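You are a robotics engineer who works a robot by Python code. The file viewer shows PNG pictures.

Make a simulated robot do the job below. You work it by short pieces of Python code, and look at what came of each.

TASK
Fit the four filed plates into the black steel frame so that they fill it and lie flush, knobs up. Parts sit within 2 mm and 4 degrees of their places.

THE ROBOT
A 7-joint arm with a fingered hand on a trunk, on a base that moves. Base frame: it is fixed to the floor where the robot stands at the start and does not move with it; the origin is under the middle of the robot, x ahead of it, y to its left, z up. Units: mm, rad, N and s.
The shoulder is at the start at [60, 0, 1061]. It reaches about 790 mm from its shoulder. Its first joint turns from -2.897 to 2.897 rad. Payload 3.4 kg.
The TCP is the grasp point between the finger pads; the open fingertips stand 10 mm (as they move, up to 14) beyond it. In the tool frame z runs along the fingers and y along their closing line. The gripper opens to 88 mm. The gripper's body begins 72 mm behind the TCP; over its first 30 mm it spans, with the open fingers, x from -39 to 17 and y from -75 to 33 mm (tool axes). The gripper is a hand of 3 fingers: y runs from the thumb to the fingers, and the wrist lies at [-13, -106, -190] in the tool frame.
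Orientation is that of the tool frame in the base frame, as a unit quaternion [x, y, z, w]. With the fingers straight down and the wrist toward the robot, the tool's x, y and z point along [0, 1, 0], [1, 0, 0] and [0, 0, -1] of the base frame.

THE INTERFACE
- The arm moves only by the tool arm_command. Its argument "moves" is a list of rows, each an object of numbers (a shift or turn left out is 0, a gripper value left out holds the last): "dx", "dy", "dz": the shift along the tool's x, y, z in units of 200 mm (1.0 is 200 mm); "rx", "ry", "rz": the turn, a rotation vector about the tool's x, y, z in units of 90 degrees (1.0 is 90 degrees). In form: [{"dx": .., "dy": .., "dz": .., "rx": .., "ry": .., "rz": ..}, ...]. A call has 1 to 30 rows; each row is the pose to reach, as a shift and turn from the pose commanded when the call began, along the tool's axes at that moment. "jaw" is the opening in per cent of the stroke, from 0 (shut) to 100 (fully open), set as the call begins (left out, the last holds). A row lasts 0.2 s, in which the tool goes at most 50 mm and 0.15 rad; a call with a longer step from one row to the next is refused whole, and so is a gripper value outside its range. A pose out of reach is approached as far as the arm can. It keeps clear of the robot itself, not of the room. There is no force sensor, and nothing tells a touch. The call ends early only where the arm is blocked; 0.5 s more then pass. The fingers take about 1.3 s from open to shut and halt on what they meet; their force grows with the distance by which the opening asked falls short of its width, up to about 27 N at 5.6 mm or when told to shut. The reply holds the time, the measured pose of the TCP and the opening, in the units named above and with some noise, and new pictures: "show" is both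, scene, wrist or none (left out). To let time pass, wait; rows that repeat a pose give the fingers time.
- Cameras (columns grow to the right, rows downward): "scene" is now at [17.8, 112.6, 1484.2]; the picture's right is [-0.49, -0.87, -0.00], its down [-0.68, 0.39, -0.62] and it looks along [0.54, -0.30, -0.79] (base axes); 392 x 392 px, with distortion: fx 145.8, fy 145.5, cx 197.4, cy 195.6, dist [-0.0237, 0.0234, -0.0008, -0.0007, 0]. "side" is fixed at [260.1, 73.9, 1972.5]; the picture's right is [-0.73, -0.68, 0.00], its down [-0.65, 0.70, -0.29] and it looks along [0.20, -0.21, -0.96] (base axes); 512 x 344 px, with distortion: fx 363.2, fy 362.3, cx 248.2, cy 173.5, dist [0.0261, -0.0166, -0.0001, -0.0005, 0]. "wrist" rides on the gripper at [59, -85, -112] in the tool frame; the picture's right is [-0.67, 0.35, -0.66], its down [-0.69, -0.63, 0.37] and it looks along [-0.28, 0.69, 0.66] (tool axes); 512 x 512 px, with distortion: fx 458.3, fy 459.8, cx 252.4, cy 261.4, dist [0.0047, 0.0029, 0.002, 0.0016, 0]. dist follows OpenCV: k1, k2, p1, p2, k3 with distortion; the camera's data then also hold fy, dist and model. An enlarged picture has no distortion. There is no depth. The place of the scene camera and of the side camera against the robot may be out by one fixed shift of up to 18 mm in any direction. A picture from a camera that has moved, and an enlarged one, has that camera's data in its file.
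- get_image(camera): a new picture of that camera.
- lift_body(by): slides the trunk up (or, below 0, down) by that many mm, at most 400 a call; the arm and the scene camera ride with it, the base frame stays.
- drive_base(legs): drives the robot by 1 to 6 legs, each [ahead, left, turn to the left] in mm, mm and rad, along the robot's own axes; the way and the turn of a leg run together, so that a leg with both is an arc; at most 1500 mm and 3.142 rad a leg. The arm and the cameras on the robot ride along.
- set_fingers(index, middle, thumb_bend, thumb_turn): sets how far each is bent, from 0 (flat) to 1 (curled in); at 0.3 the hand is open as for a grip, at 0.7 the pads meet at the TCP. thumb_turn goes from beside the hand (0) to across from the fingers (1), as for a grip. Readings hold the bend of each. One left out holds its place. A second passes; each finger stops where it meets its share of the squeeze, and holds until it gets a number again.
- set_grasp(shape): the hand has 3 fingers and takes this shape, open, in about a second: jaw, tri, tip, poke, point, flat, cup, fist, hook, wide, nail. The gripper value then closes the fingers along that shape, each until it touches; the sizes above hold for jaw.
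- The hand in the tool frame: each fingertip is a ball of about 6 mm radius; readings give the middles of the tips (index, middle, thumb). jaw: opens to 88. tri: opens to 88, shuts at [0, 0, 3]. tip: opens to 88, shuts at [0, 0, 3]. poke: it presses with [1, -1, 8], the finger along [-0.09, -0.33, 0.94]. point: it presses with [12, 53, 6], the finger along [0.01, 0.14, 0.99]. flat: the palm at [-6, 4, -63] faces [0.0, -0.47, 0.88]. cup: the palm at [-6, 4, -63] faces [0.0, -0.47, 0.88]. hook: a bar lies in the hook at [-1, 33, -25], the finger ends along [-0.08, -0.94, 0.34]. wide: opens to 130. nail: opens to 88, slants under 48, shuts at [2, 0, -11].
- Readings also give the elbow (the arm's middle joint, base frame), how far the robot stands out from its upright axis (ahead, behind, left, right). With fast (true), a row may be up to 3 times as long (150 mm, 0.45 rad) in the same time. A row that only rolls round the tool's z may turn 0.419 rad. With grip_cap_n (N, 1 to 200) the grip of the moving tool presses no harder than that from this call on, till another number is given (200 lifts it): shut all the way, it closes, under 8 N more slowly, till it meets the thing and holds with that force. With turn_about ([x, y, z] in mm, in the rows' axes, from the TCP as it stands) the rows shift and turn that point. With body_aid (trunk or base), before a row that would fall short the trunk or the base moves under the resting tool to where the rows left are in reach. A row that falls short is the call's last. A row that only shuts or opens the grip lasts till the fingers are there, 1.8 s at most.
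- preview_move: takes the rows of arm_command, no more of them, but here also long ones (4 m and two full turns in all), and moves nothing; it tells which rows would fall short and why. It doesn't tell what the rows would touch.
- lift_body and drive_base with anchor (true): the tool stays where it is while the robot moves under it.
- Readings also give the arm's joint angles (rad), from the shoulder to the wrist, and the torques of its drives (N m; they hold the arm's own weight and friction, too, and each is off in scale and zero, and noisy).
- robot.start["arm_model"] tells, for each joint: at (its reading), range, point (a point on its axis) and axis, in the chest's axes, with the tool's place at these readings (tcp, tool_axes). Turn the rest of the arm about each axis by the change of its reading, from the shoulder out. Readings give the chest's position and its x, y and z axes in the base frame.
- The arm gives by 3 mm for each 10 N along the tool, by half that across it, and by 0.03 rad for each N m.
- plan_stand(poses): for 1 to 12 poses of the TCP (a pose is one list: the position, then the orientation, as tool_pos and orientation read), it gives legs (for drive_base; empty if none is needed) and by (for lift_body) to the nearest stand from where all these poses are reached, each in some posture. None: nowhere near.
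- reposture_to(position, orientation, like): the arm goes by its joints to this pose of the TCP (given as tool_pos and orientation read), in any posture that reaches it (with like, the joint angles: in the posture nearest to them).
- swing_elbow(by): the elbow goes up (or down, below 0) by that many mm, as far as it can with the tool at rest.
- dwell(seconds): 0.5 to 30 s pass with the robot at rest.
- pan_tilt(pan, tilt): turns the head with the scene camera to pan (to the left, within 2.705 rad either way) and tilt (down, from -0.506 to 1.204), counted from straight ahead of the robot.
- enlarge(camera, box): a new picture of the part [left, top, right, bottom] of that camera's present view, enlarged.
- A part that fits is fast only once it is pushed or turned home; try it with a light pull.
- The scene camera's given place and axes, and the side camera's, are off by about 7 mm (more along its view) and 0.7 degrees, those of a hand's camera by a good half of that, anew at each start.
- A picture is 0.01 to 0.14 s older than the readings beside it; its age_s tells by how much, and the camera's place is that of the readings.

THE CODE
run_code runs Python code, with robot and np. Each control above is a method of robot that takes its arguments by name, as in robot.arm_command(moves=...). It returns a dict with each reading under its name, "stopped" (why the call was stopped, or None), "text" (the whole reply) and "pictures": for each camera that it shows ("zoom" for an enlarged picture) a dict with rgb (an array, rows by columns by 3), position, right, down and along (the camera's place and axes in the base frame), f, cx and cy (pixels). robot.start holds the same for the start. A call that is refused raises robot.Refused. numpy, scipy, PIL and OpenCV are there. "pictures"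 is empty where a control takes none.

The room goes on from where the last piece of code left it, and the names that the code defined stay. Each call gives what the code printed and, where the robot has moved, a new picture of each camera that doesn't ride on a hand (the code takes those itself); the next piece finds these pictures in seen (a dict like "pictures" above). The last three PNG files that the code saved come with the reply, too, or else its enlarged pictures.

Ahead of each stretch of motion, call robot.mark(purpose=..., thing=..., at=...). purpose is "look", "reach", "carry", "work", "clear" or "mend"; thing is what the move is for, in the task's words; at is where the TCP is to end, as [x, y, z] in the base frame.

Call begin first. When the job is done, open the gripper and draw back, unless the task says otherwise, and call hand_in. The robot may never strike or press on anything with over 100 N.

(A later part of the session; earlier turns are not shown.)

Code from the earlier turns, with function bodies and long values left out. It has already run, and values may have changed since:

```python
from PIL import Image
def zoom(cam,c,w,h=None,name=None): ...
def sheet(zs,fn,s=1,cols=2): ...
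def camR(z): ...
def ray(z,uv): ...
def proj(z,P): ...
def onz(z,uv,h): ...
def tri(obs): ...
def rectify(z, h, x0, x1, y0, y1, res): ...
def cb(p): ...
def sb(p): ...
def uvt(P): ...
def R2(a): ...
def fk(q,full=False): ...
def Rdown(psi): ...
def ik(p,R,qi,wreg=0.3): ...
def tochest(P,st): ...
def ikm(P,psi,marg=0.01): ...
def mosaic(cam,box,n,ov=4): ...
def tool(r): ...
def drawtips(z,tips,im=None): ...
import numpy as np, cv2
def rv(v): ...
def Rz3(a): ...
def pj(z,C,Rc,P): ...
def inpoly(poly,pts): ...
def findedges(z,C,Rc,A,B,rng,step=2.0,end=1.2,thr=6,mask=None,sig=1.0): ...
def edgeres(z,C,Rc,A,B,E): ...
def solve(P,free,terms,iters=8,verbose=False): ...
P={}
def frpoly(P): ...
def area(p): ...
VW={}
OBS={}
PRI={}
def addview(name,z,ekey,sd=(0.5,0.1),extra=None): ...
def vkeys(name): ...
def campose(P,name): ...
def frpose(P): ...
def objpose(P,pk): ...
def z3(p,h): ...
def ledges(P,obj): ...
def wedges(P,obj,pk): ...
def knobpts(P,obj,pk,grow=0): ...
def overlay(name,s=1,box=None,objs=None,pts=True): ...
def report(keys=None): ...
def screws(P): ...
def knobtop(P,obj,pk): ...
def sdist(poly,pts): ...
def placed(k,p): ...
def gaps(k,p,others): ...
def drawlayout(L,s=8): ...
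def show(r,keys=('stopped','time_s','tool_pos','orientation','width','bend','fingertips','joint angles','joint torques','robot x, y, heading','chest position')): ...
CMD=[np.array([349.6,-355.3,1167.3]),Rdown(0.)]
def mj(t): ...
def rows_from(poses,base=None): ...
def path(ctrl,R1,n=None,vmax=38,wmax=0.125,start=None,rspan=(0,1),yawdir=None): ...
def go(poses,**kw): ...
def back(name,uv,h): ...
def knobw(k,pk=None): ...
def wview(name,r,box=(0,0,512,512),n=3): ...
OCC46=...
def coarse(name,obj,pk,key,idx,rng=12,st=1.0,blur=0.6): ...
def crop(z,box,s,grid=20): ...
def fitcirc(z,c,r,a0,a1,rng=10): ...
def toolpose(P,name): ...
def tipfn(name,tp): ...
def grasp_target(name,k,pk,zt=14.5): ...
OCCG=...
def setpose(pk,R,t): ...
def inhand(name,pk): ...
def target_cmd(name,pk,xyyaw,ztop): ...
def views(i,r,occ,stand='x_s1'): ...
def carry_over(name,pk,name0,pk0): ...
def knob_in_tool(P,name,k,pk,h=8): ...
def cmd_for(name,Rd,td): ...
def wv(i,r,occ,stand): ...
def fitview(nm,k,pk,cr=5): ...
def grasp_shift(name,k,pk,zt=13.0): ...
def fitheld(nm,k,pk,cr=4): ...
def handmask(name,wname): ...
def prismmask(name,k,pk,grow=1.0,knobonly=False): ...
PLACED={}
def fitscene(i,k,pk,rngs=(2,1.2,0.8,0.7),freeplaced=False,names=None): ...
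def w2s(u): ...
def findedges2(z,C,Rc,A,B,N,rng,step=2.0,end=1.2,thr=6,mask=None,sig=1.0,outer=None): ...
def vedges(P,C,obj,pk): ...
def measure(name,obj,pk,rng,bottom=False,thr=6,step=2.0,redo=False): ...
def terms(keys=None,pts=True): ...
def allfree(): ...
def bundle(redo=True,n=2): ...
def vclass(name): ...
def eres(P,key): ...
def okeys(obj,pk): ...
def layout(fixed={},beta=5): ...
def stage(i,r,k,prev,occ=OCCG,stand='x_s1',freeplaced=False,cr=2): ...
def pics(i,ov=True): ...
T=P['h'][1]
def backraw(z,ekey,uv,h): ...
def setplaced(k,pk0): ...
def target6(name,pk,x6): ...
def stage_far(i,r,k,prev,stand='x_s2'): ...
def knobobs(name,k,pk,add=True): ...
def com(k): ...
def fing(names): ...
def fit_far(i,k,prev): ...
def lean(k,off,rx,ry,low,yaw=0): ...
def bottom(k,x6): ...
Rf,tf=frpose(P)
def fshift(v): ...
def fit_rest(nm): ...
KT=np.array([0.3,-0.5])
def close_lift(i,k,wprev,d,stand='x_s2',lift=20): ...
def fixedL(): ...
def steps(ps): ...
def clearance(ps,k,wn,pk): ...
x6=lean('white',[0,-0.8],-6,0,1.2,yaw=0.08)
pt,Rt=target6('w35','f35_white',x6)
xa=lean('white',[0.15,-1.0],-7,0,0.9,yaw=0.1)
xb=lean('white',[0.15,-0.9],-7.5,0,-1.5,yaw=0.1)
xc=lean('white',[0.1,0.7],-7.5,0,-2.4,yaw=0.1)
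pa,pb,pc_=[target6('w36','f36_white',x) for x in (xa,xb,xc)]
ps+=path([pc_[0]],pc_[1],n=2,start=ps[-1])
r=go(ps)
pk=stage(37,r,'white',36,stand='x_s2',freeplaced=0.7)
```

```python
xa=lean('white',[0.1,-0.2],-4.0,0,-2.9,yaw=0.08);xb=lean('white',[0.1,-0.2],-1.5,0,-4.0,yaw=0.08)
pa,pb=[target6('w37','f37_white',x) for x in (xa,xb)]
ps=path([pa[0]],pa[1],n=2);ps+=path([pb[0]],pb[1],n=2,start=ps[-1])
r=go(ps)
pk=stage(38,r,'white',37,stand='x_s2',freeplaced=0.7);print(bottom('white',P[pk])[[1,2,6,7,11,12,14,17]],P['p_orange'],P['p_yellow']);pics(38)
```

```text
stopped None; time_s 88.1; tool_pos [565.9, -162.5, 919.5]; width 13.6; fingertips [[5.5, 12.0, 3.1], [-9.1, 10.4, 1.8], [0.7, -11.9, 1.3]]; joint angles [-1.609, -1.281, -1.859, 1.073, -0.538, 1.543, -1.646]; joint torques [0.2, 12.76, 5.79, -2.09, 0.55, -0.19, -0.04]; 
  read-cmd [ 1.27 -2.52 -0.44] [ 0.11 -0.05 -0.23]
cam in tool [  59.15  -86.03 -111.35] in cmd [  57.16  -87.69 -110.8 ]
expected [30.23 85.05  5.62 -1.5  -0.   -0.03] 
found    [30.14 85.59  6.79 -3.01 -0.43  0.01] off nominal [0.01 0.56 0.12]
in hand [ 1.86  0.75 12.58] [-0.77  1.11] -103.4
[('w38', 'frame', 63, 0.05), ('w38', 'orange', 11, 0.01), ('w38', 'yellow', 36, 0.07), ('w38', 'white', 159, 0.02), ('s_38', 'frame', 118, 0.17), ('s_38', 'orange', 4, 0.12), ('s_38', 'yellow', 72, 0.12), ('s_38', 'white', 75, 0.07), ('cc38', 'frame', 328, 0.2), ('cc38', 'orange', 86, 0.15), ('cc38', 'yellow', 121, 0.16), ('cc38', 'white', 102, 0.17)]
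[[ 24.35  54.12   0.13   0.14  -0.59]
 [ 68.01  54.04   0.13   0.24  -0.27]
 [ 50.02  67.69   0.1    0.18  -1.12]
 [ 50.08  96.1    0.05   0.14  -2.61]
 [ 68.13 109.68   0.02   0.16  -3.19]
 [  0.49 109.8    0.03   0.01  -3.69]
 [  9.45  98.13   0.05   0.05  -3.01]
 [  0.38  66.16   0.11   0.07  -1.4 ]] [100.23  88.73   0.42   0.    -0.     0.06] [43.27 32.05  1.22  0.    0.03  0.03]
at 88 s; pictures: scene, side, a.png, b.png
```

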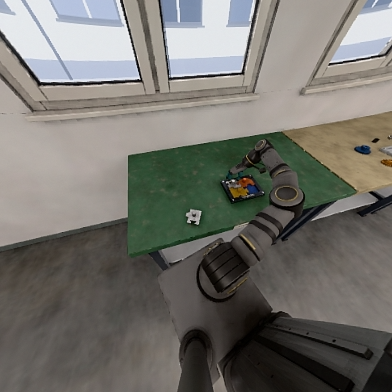

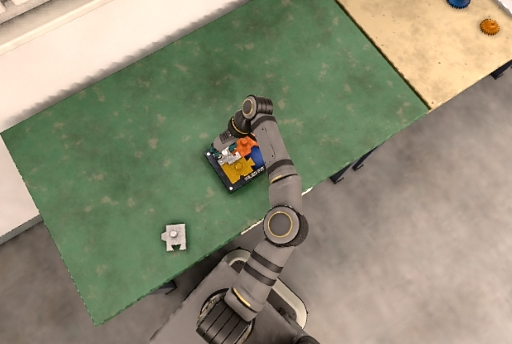

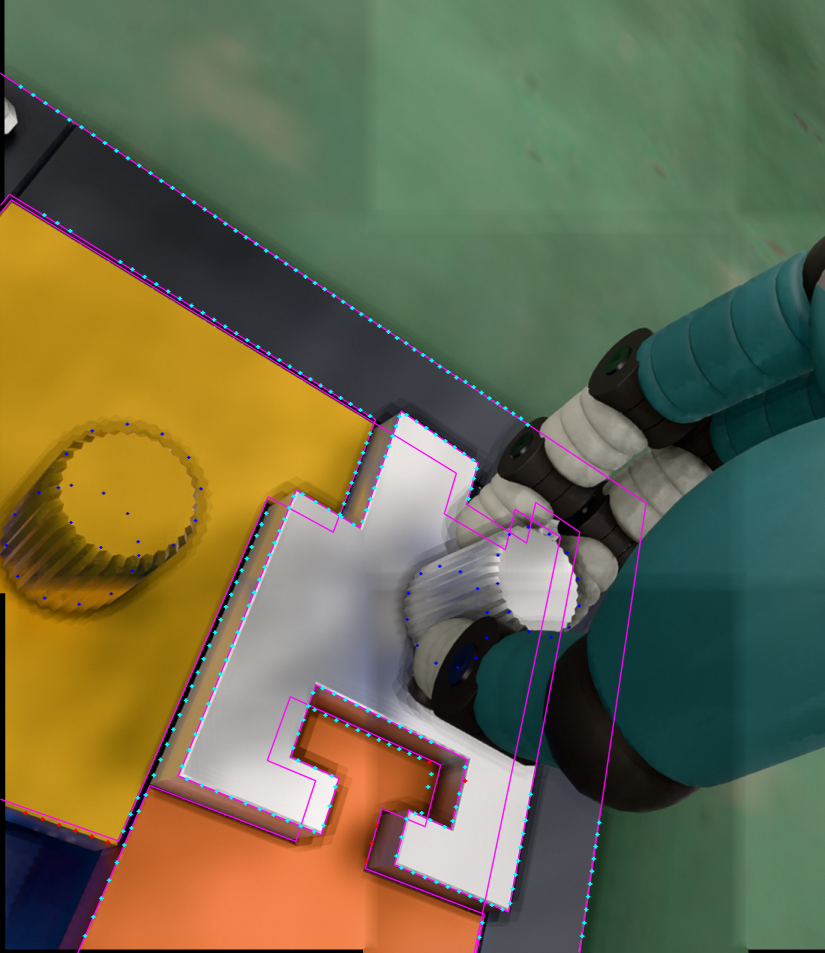

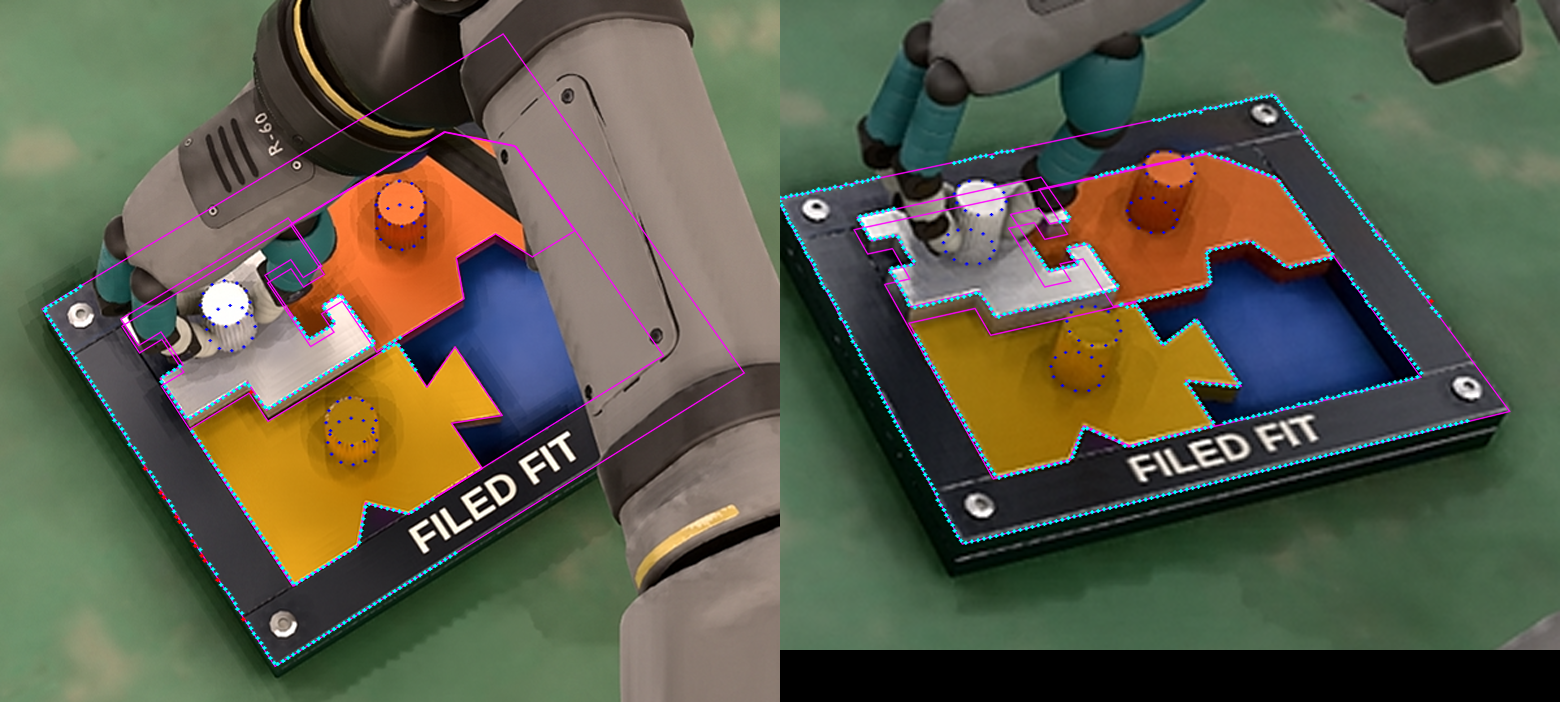

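```python
P['p_yellow'][:]=[43.57,32.40,0.40,0,0,0.03];P['p_orange'][:]=[100.35,88.65,0.44,0,0,0]
xb=lean('white',[0.05,-0.2],-0.5,0,-T-0.9,yaw=0.1);pb=target6('w38','f38_white',xb);print(Rf.T@(pb[0]-CMD[0]))
r=go(path([pb[0]],pb[1],n=4))
pk=stage(39,r,'white',38,stand='x_s2');print(bottom('white',P[pk])[[1,2,6,7,11,12,14,17]]);pics(39,ov=False)
```

```text
[ 0.14 -1.23 -6.96]
stopped None; time_s 89.3; tool_pos [565.4, -163.1, 912.4]; width 13.7; fingertips [[5.5, 12.0, 3.1], [-9.1, 10.4, 1.8], [0.7, -11.9, 1.3]]; joint angles [-1.564, -1.293, -1.845, 1.127, -0.538, 1.494, -1.672]; joint torques [0.09, 12.21, 5.49, -1.58, 0.5, -0.06, -0.03]; 
  read-cmd [ 2.01 -3.29 -0.58] [ 0.27 -0.09 -0.43]
cam in tool [  59.27  -85.01 -112.99] in cmd [  56.56  -87.12 -112.04]
expected [30.18 84.9  -0.24 -0.5  -0.   -0.01] 
found    [30.54 85.41  0.07 -0.18  0.22 -0.02] off nominal [0.41 0.38 0.08]
in hand [ 1.68  0.45 12.29] [-0.52  0.9 ] -103.44
[('w39', 'frame', 64, 0.03), ('w39', 'white', 115, 0.03), ('s_39', 'frame', 120, 0.17), ('s_39', 'white', 75, 0.11), ('cc39', 'frame', 349, 0.25), ('cc39', 'white', 103, 0.2)]
[[ 24.35  54.12   0.42   0.35  -8.79]
 [ 68.01  54.04   0.42   0.41  -8.95]
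 [ 50.02  67.69   0.4    0.38  -8.93]
 [ 50.08  96.1    0.36   0.38  -9.02]
 [ 68.13 109.68   0.34   0.41  -9.13]
 [  0.49 109.8    0.34   0.31  -8.87]
 [  9.45  98.13   0.36   0.33  -8.87]
 [  0.38  66.16   0.4    0.32  -8.73]]
at 89 s; pictures: scene, side, a.png, b.png
```

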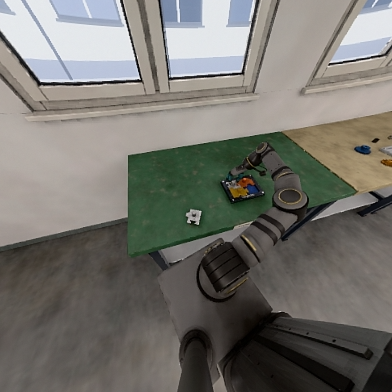

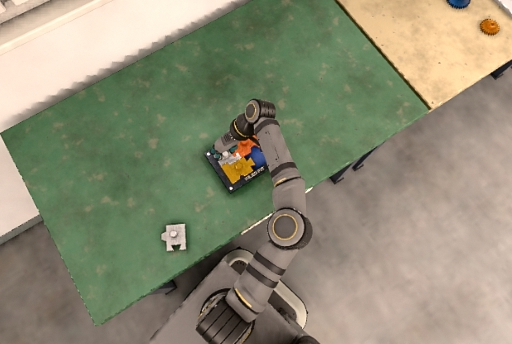

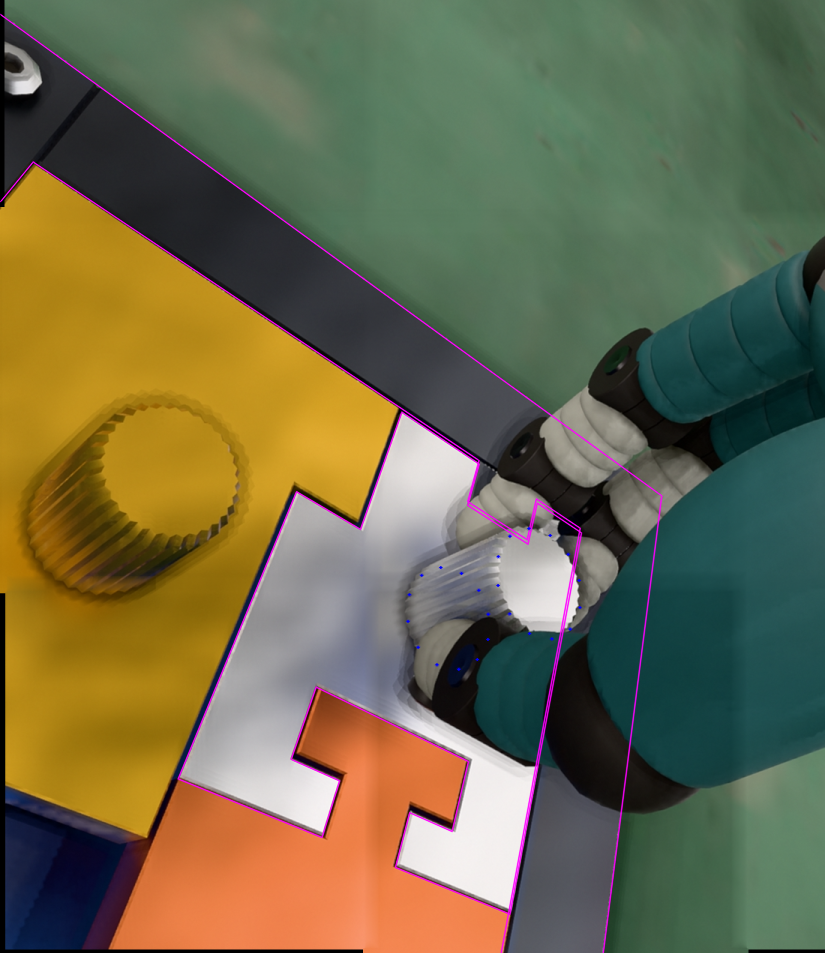

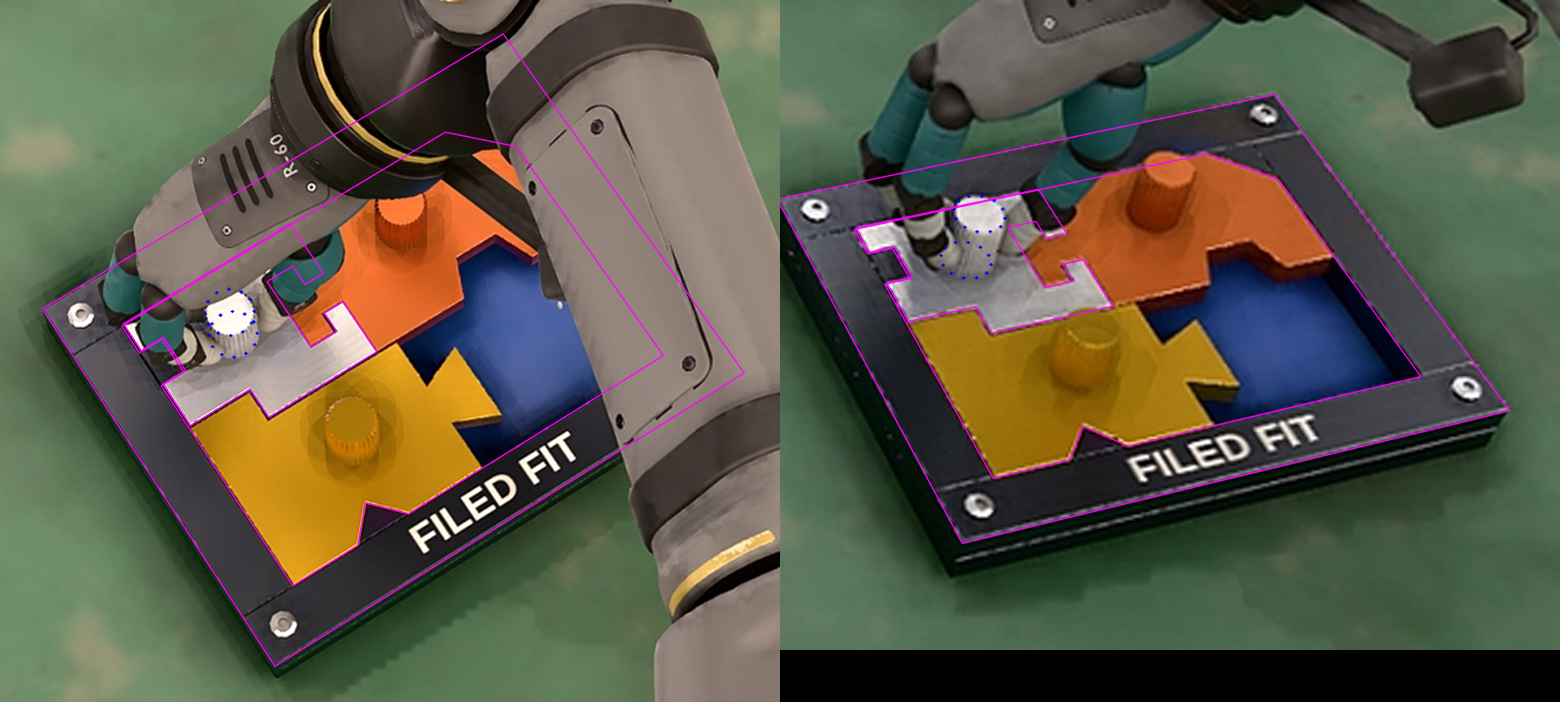

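```python
for k_ in [k for k in OBS if any(k[0].endswith(s) for s in('36','37','38','39'))]: del OBS[k_]
Rg=Rdown(np.radians(115));kw_=knobw('grey');hov=kw_+[0,0,42]-Rg[:,:2]@KT
pt,Rt=cmd_for('w39',Rg,hov)
ps=[(CMD[0].copy(),CMD[1].copy())]*2+path([CMD[0]+[0,0,55],CMD[0]+[0,0,65],pt+[0,0,40],pt],Rt,rspan=(0.12,1),n=12);print([np.round(p-CMD[0]).tolist() for p,_ in ps],steps(ps))
pv=robot.preview_move(moves=rows_from(ps))['text'];print(pv);assert 'every row' in pv
robot.mark(purpose='reach',thing='grey plate',at=[float(x) for x in pt-[0,0,29]])
r=go(ps,jaw=42)
nm=wv(40,r,OCC46,'x_s2');fitview(nm,'grey','w_grey',5)
addview('s_40',mosaic('side',(200,114,288,198),2),'e_side',(0.001,0.002));addview('cc40',zoom('scene',(243,188),62),'e_scene',(0.7,0.1),'x_s2')
setplaced('white','f39_white');PRI['p_white'][0][2]=0.45;P['p_white'][:3]=[30.3,85.2,0.45]
Image.fromarray(overlay(nm,0.9,(0,600,900,1471))).save('a.png')
sheet([overlay('s_40',1.3,(100,60,700,600),objs=[]),overlay('cc40',2.6,(50,80,350,330),objs=[])],'b.png')
```

```text
[[0.0, 0.0, 0.0], [0.0, 0.0, 0.0], [-0.0, 0.0, 6.0], [-0.0, 2.0, 24.0], [-5.0, 22.0, 44.0], [-12.0, 56.0, 52.0], [-19.0, 91.0, 54.0], [-27.0, 126.0, 54.0], [-34.0, 161.0, 52.0], [-41.0, 196.0, 49.0], [-48.0, 231.0, 43.0], [-54.0, 259.0, 35.0], [-57.0, 274.0, 25.0], [-58.0, 276.0, 20.0]] (np.float64(35.85773856937973), 0.11594755187476077)
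every row is in reach
fingertips at the last pose, as now bent (base frame): [[497.0, 123.0, 928.0], [512.0, 127.0, 930.0], [512.0, 103.0, 930.0]]
stopped None; time_s 93.7; tool_pos [508.9, 114.8, 934.3]; width 36.5; fingertips [[5.4, 24.5, 2.3], [-9.7, 24.0, 2.7], [0.0, -24.6, 4.1]]; joint angles [-1.546, -1.084, -1.599, 2.047, -0.497, 1.407, -1.754]; joint torques [0.26, 6.95, 5.1, -1.89, 0.29, 0.03, -0.04]; 
  read-cmd [ 3.41 -0.95  1.68] [ 0.05 -0.24 -0.31]
cam in tool [  60.41  -85.39 -113.18] in cmd [  58.68  -87.26 -114.67]
coarse [1. 0.]
[ 1.25 -0.1  -0.83  0.03  0.16  0.02]
('w40', 'grey', 'w_grey') 174 median mm 0.018
knob in tool [ 0.64 -1.54 44.01]
at 94 s; pictures: scene, side, a.png, b.png
```

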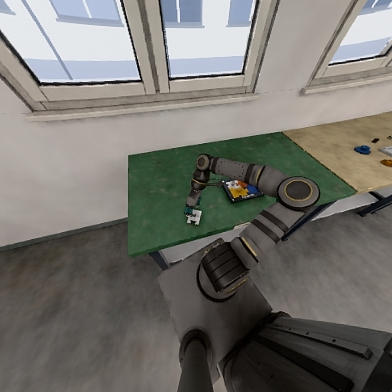

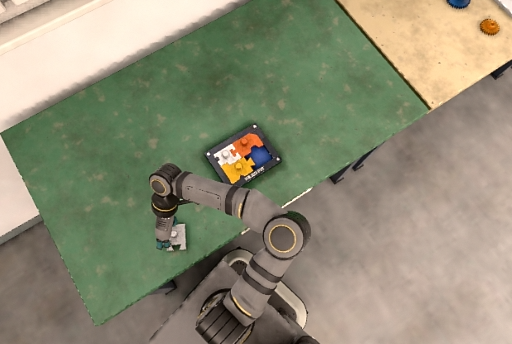

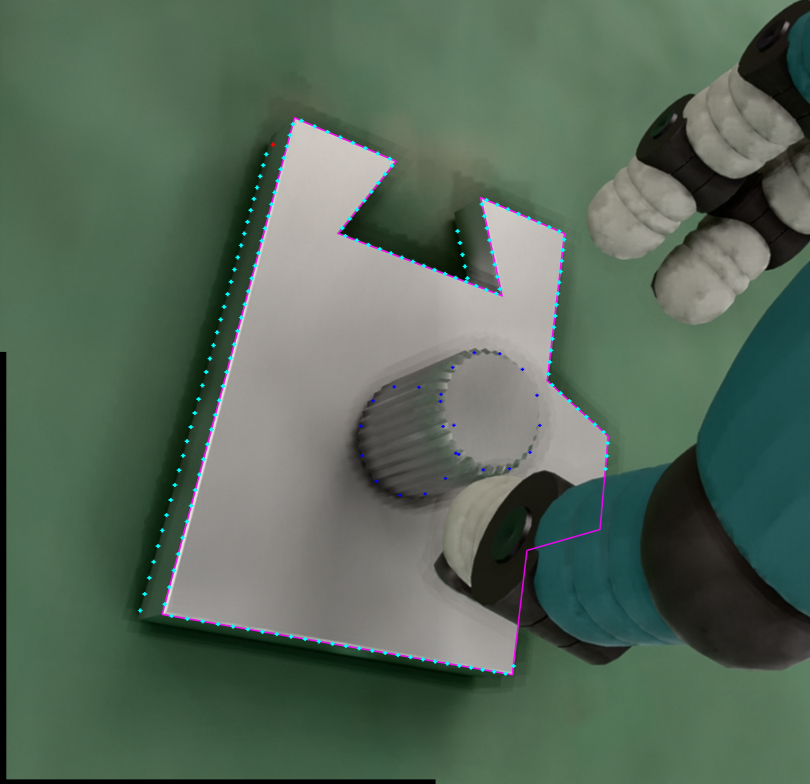

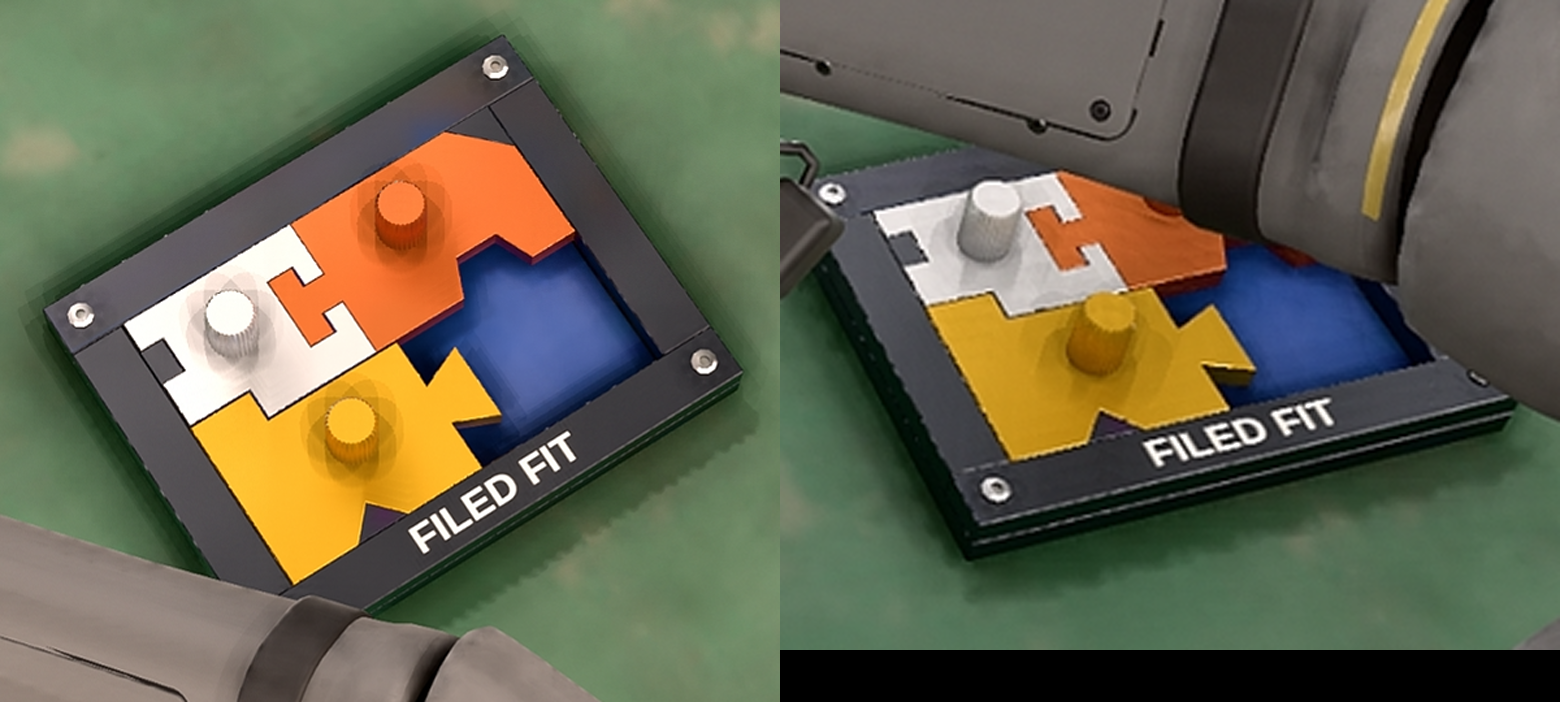

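```python
knobobs('w40','grey','w_grey')
sd=bundle(redo=False,n=1)
print(P['kn_grey'],knob_in_tool(P,'w40','grey','w_grey',0))
KT=np.array([0.0,-0.5])
d=grasp_shift('w40','grey','w_grey',13.6);tgt=CMD[0]+CMD[1]@d;print(d)
r=go(path([tgt+[0,0,d[2]/2],tgt],CMD[1],n=4))
nm=wv(41,r,OCC46,'x_s2');fitview(nm,'grey','w_grey',3);knobobs('w41','grey','w_grey')
Image.fromarray(overlay(nm,0.7,(0,500,1000,1471))).save('a.png')
```

```text
w40 grey [-0.67 -0.14] 8.075851465051002 120
[-0.58 -0.22] [ 0.65 -1.3  43.99]
[ 0.64 -0.88 30.39]
stopped None; time_s 95.0; tool_pos [506.7, 113.5, 902.0]; width 36.5; fingertips [[5.4, 24.5, 2.3], [-9.7, 24.0, 2.7], [0.0, -24.6, 4.1]]; joint angles [-1.574, -1.121, -1.686, 2.063, -0.557, 1.344, -1.775]; joint torques [-0.46, 7.49, 5.18, -1.76, 0.31, 0.0, 0.04]; 
  read-cmd [ 1.31 -0.95 -0.25] [ 0.05 -0.24 -0.31]
cam in tool [  59.    -86.37 -111.86] in cmd [  59.17  -87.34 -111.45]
coarse [1. 1.]
[ 0.91  0.59  0.49  0.03 -0.   -0.09]
('w41', 'grey', 'w_grey') 117 median mm 0.015
knob in tool [ 0.04 -0.51 11.68]
w41 grey [-0.75 -0.17] 8.101344511357823 94
at 95 s; pictures: scene, side, a.png
```

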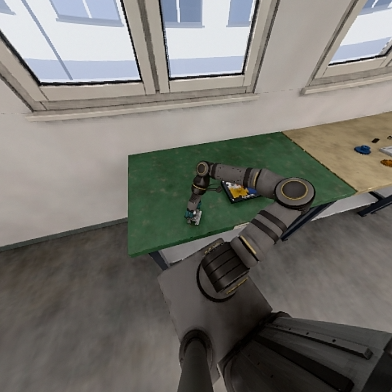

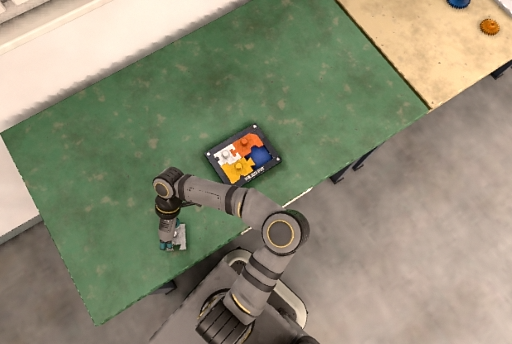

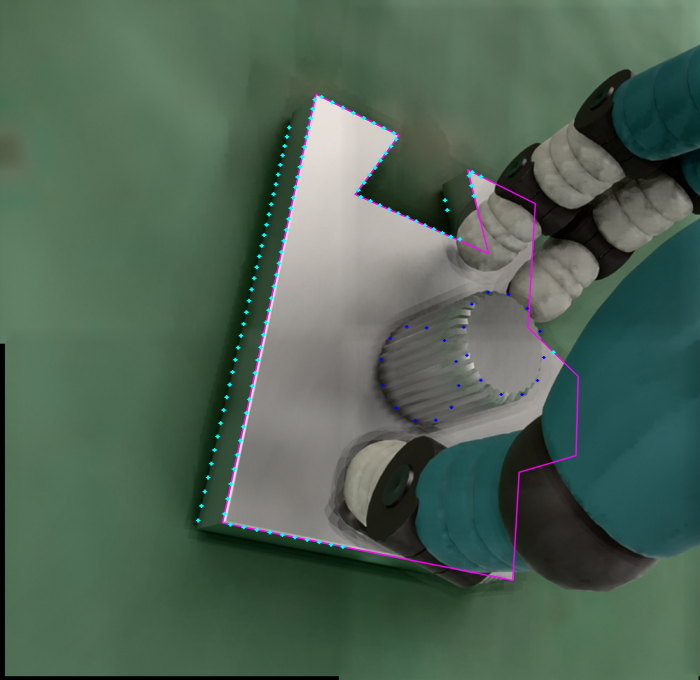

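```python
r=close_lift(42,'grey','w41',[-0.4,0,-0.6])
```

```text
stopped None; time_s 96.6; tool_pos [506.4, 113.5, 902.1]; width 13.8; fingertips [[3.9, 12.9, 3.1], [-8.7, 11.8, 2.8], [0.6, -11.1, 1.3]]; joint angles [-1.571, -1.121, -1.684, 2.065, -0.557, 1.344, -1.777]; joint torques [0.04, 7.95, 5.31, -1.96, 0.43, 0.19, 0.01]; 
  read-cmd [ 0.65 -1.13 -0.75] [ 0.05 -0.24 -0.31]
cam in tool [  59.05  -86.46 -111.76] in cmd [  59.88  -87.3  -110.85]
f42_grey [-223.34  -37.52   -9.92    0.13   -0.07   63.44] in hand [-1.09  1.63 11.63] [-0.1  -0.33] -114.21
('w42', 'grey', 'f42_grey') 140 median mm 0.017
knob [-0.67  2.01  0.63]
stopped None; time_s 98.1; tool_pos [507.6, 112.7, 921.4]; width 13.9; fingertips [[3.9, 12.9, 3.1], [-8.7, 11.8, 2.8], [0.6, -11.1, 1.3]]; joint angles [-1.553, -1.098, -1.632, 2.053, -0.52, 1.384, -1.766]; joint torques [0.4, 8.28, 6.32, -2.06, 0.76, 0.2, 0.01]; 
  read-cmd [ 1.85 -1.93 -1.45] [ 0.05 -0.24 -0.31]
cam in tool [  60.55  -84.99 -113.08] in cmd [  60.65  -87.05 -111.45]
f43_grey [-223.12  -37.71   10.51    1.98   -1.42   63.36] in hand [-1.2   1.38 11.95] [0.3  1.86] -114.12
('w43', 'grey', 'f43_grey') 126 median mm 0.009
knob [-0.71  2.18  0.97]
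at 98 s; pictures: scene, side, a.png, b.png
```

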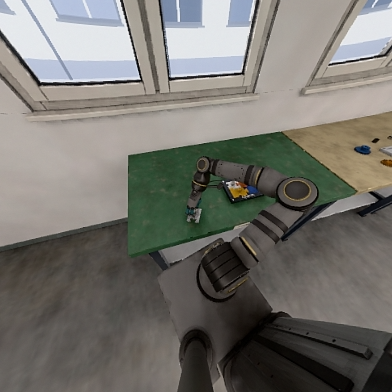

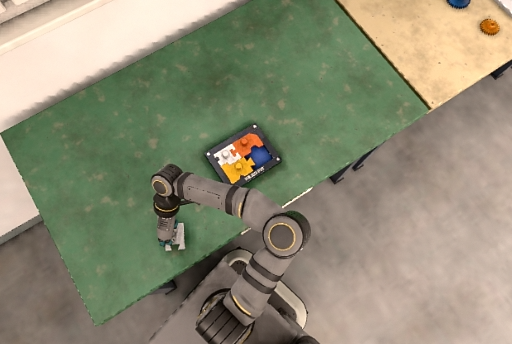

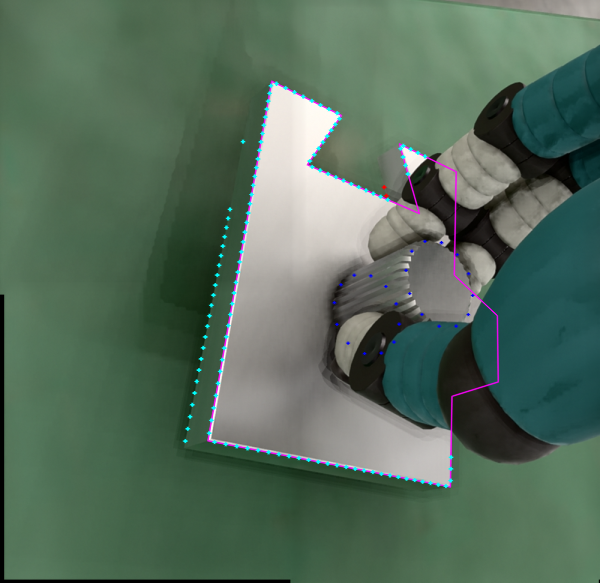

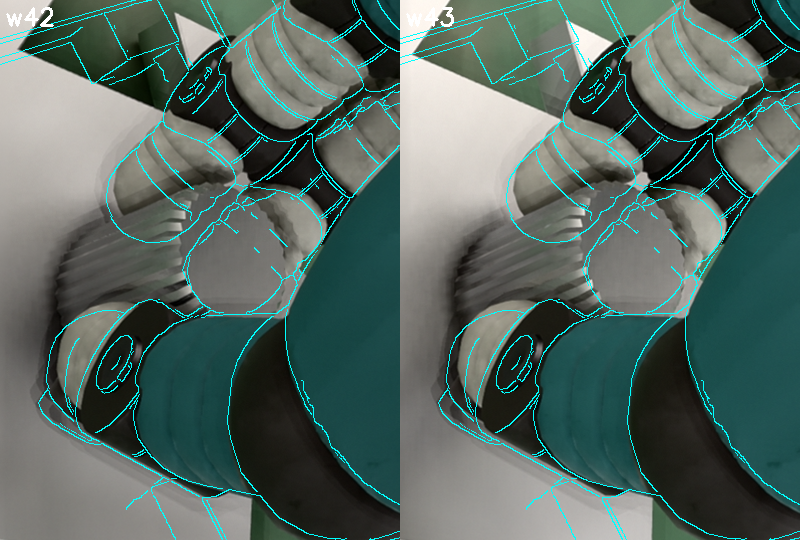

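```python
old=fixedL();fit_rest('s_40')
ks=[('s_40',j,pk) for j,pk in PLACED.items()]
for j,pk in PLACED.items(): PRI[pk]=(np.r_[P[pk][:2],0.45,0,0,P[pk][5]],np.array([3,3,.02,.02,.02,3]))
solve(P,list(PLACED.values()),terms(ks,False));print(old,fixedL())
NOM=layout(fixedL());print(NOM['grey'],np.sort(gaps('grey',NOM['grey'],NOM))[:24])
x6=lean('grey',[-1.0,0],0,6,8);pt,Rt=target6('w43','f43_grey',x6);print(x6,pt)
ps=path([CMD[0]+[0,0,60],pt+[-15,0,55],pt+[0,0,60],pt],Rt,n=17,rspan=(0.05,0.85))
print(steps(ps),clearance(ps,'grey','w43','f43_grey'));pv=robot.preview_move(moves=rows_from(ps))['text'];print(pv)
```

```text
{'orange': array([100.4 ,  88.69,  -0.03]), 'yellow': array([43.54, 32.43,  0.05]), 'white': array([30.3 , 85.2 , -0.02])} {'orange': array([100.12,  88.66,   0.12]), 'yellow': array([43.55, 32.38,  0.08]), 'white': array([30.33, 85.27, -0.05])}
[120.68  30.28   0.02] [0.21 0.23 0.25 0.33 0.35 0.37 0.37 0.37 0.38 0.41 0.41 0.43 0.44 0.45 0.5  0.54 0.54 0.59 0.65 0.67 0.67 0.69 0.7  0.71]
[120.57  30.28  19.99   0.     6.     0.02] [ 485.9  -235.43  932.08]
(np.float64(31.031698678702956), 0.10926905793049947) [(3, 225), (12, 219), (23, 204), (32, 181), (40, 154), (46, 127), (49, 102), (52, 79), (55, 54), (56, 36), (56, 35), (55, 37), (51, 35), (39, 26), (23, 15), (12, 14), (8, 14)]
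every row is in reach
fingertips at the last pose, as now bent (base frame): [[492.0, -223.0, 929.0], [502.0, -232.0, 929.0], [481.0, -245.0, 927.0]]
at 98 s; pictures: scene, side
```

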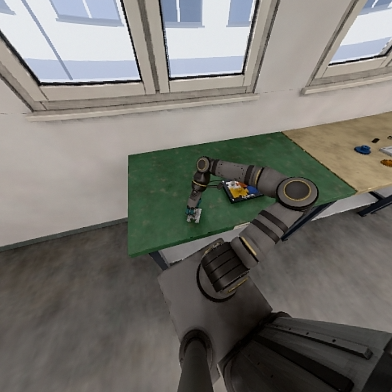

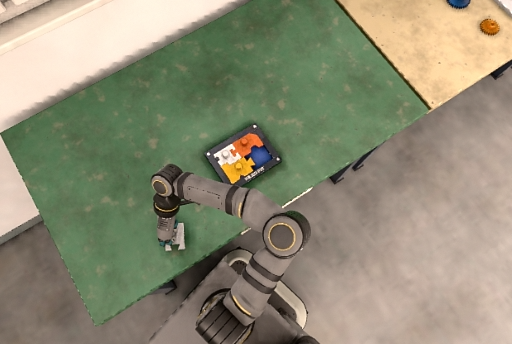

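```python
r=go(ps)
views(44,r,OCCG,'x_s2')
# placed plates stay fixed in the fit, but their edges help to place the cameras
def fitscene(i,k,pk,rngs=(2,1.2,0.8,0.7),freeplaced=False,names=None):
    wn='w%d'%i;names=names or [wn,'s_%d'%i,'cc%d'%i]
    for rng in rngs:
        keys=[]
        for nm in names:
            hm=np.zeros(VW[nm]['z']['rgb'].shape[:2],np.uint8) if nm==wn else handmask(nm,wn)
            m=hm.copy()
            if k: m|=prismmask(nm,k,pk,rng+1.0)
            for j,q in PLACED.items(): m|=prismmask(nm,j,q,0.8,True)
            mf=m.copy();pm={j:prismmask(nm,j,q,1.6) for j,q in PLACED.items()}
            for j in pm: mf|=pm[j]
            VW[nm]['mask']=mf;measure(nm,'frame','w_frame',rng,thr=3);keys.append((nm,'frame','w_frame'))
            for j,q in PLACED.items():
                mj=m.copy()
                for j2 in pm:
                    if j2!=j: mj|=pm[j2]
                VW[nm]['mask']=mj;measure(nm,j,q,min(rng,1.0));keys.append((nm,j,q))
            if k: VW[nm]['mask']=hm;measure(nm,k,pk,rng,bottom=(rng<1.5 and nm==wn and P[pk][2]>12));keys.append((nm,k,pk))
        fr=[VW[n_]['v'] for n_ in names if not n_.startswith('s_')]+([pk] if k else [])
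        sd=solve(P,fr,terms(keys,False))
    return keys,sd
try:
    pk=fit_far(44,'grey',43);print(bottom('grey',P[pk]));pics(44)
except Exception as e:
    print('fit failed',e);Image.fromarray(overlay('w44',0.6,objs=[])).save('a.png')
```

```text
stopped None; time_s 102.9; tool_pos [487.9, -237.9, 930.5]; width 12.3; fingertips [[5.1, 12.1, 2.8], [-8.7, 11.0, 3.1], [1.2, -10.1, 1.3]]; joint angles [-1.524, -1.335, -1.927, 0.764, -0.408, 1.735, -1.768]; joint torques [0.38, 15.89, 5.15, -2.31, 0.91, 0.26, 0.11]; 
  read-cmd [ 2.   -2.47 -1.58] [-0.14 -0.23  0.02]
cam in tool [  58.32  -85.96 -113.13] in cmd [  55.57  -86.97 -111.52]
coarse [-1.  -0.5] [-0.5  0.5]
f44_grey [123.74  31.26  18.58   1.12   5.16  -1.51] in hand [-2.02  0.37 12.44] [1.72 2.3 ] -112.23
('w44', 'grey', 'f44_grey') 140 median mm 0.016
found [123.    31.6   17.94   1.32   5.43  -1.49] off nominal [ 2.32  1.33 -1.51]
in hand [-2.15  0.56 12.77] [1.83 1.99] -112.28
[('w44', 'frame', 225, 0.06), ('w44', 'orange', 22, 0.15), ('w44', 'yellow', 74, 0.07), ('w44', 'white', 13, 0.15), ('w44', 'grey', 139, 0.03), ('s_44', 'frame', 322, 0.12), ('s_44', 'orange', 34, 0.03), ('s_44', 'yellow', 103, 0.07), ('s_44', 'white', 59, 0.15), ('s_44', 'grey', 101, 0.1), ('cc44', 'frame', 330, 0.21), ('cc44', 'orange', 28, 0.09), ('cc44', 'yellow', 96, 0.13), ('cc44', 'white', 50, 0.13), ('cc44', 'grey', 118, 0.17)]
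[[132.01  53.67   2.1    1.22   8.41]
 [125.96  67.7    2.51   1.37   9.28]
 [110.27  67.7    2.59   1.76  10.77]
 [104.26  53.7    2.24   1.92  11.06]
 [ 76.38  53.69   2.37   2.63  13.71]
 [ 76.38  35.34   1.87   2.64  13.33]
 [ 92.4   42.4    1.98   2.23  11.95]
 [ 92.41  11.52   1.14   2.25  11.32]
 [ 76.38  18.46   1.41   2.65  12.99]
 [ 76.38   0.21   0.91   2.66  12.61]
 [149.98   0.23   0.55   0.8    5.61]
 [149.96  53.67   2.01   0.77   6.71]]
at 103 s; pictures: scene, side, a.png, b.png
```

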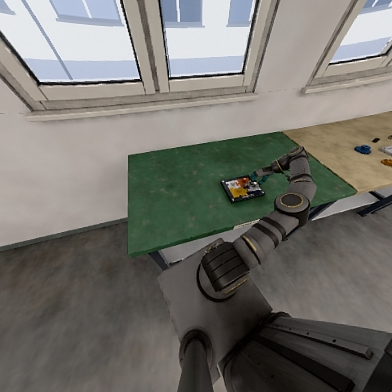

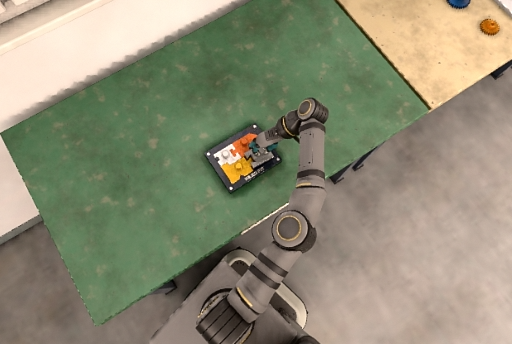

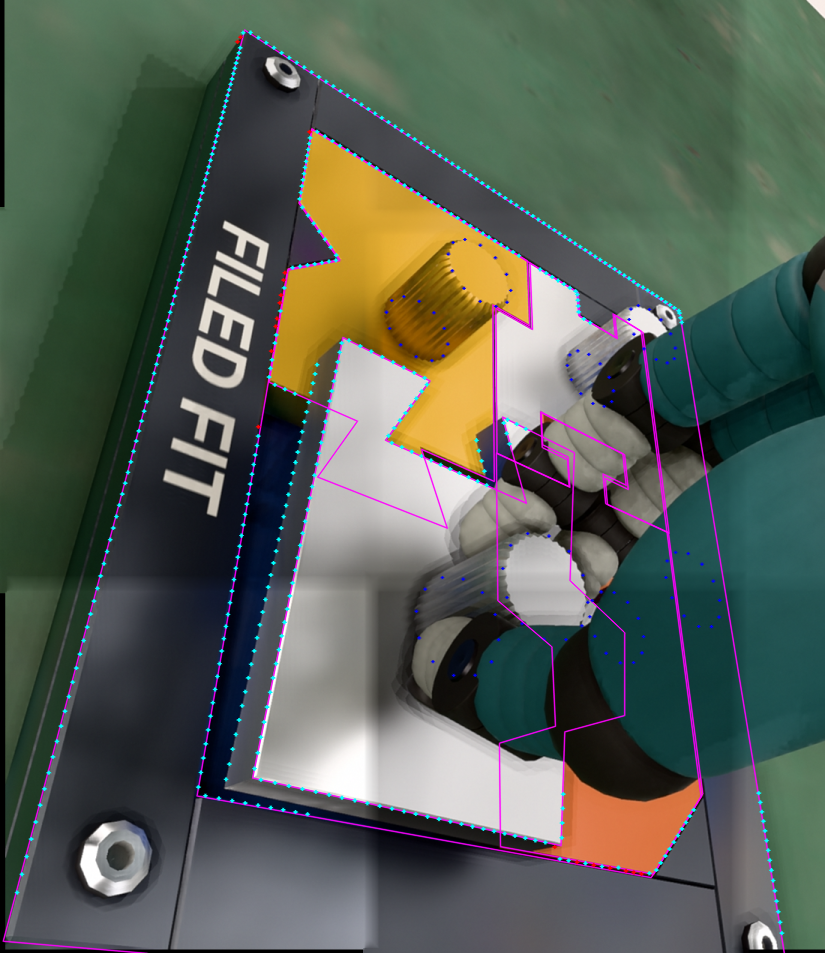

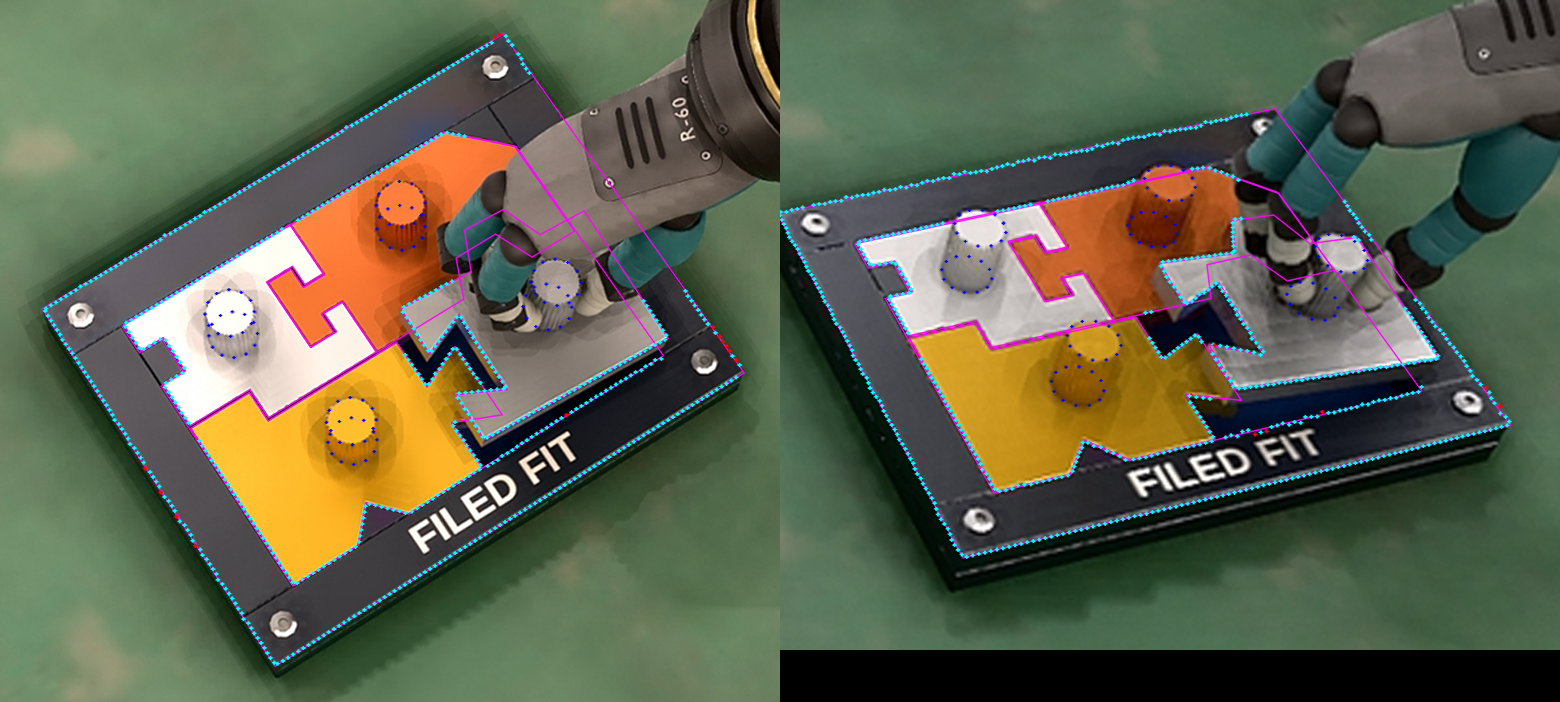

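```python
x6=lean('grey',[-1.2,0],0,5.5,1.5);pt,Rt=target6('w44','f44_grey',x6)
r=go(path([pt+[0,0,1.5],pt],Rt,n=4))
pk=stage(45,r,'grey',44,stand='x_s2');print(bottom('grey',P[pk])[[0,2,4,7,9,10,11]]);print(knob_in_tool(P,'w45','grey',pk,11));pics(45)
```

```text
stopped None; time_s 104.2; tool_pos [487.3, -233.6, 924.4]; width 12.9; fingertips [[6.1, 11.2, 3.0], [-8.7, 11.0, 3.1], [-0.5, -11.1, 2.1]]; joint angles [-1.543, -1.346, -1.936, 0.75, -0.417, 1.756, -1.77]; joint torques [-0.51, 15.06, 4.63, -2.63, 0.8, 0.44, 0.07]; 
  read-cmd [ 1.75 -0.97 -3.02] [ 0.24 -0.35 -0.27]
cam in tool [  58.59  -86.02 -114.76] in cmd [  57.06  -86.72 -111.09]
expected [120.29  30.28  13.24  -0.     5.5    0.02] 
found    [118.61  31.17  13.57  -0.47   5.62   3.41] off nominal [-2.07  0.89  3.39]
in hand [-2.24  0.5  12.62] [1.51 2.37] -115.94
[('w45', 'frame', 234, 0.05), ('w45', 'orange', 33, 0.37), ('w45', 'yellow', 71, 0.07), ('w45', 'white', 13, 0.14), ('w45', 'grey', 141, 0.03), ('s_45', 'frame', 295, 0.12), ('s_45', 'orange', 33, 0.04), ('s_45', 'yellow', 74, 0.07), ('s_45', 'white', 59, 0.15), ('s_45', 'grey', 101, 0.08), ('cc45', 'frame', 325, 0.19), ('cc45', 'orange', 22, 0.07), ('cc45', 'yellow', 89, 0.12), ('cc45', 'white', 50, 0.14), ('cc45', 'grey', 116, 0.12)]
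[[132.01  53.67  -4.37   1.45   3.48]
 [110.27  67.7   -5.05   0.15   5.58]
 [ 76.38  53.69  -4.    -1.82   8.94]
 [ 92.41  11.52  -1.6   -0.8    7.47]
 [ 76.38   0.21  -0.83  -1.73   9.07]
 [149.98   0.23  -1.31   2.6    1.84]
 [149.96  53.67  -4.48   2.5    1.71]]
[-1.5   1.38  1.67]
at 104 s; pictures: scene, side, a.png, b.png
```

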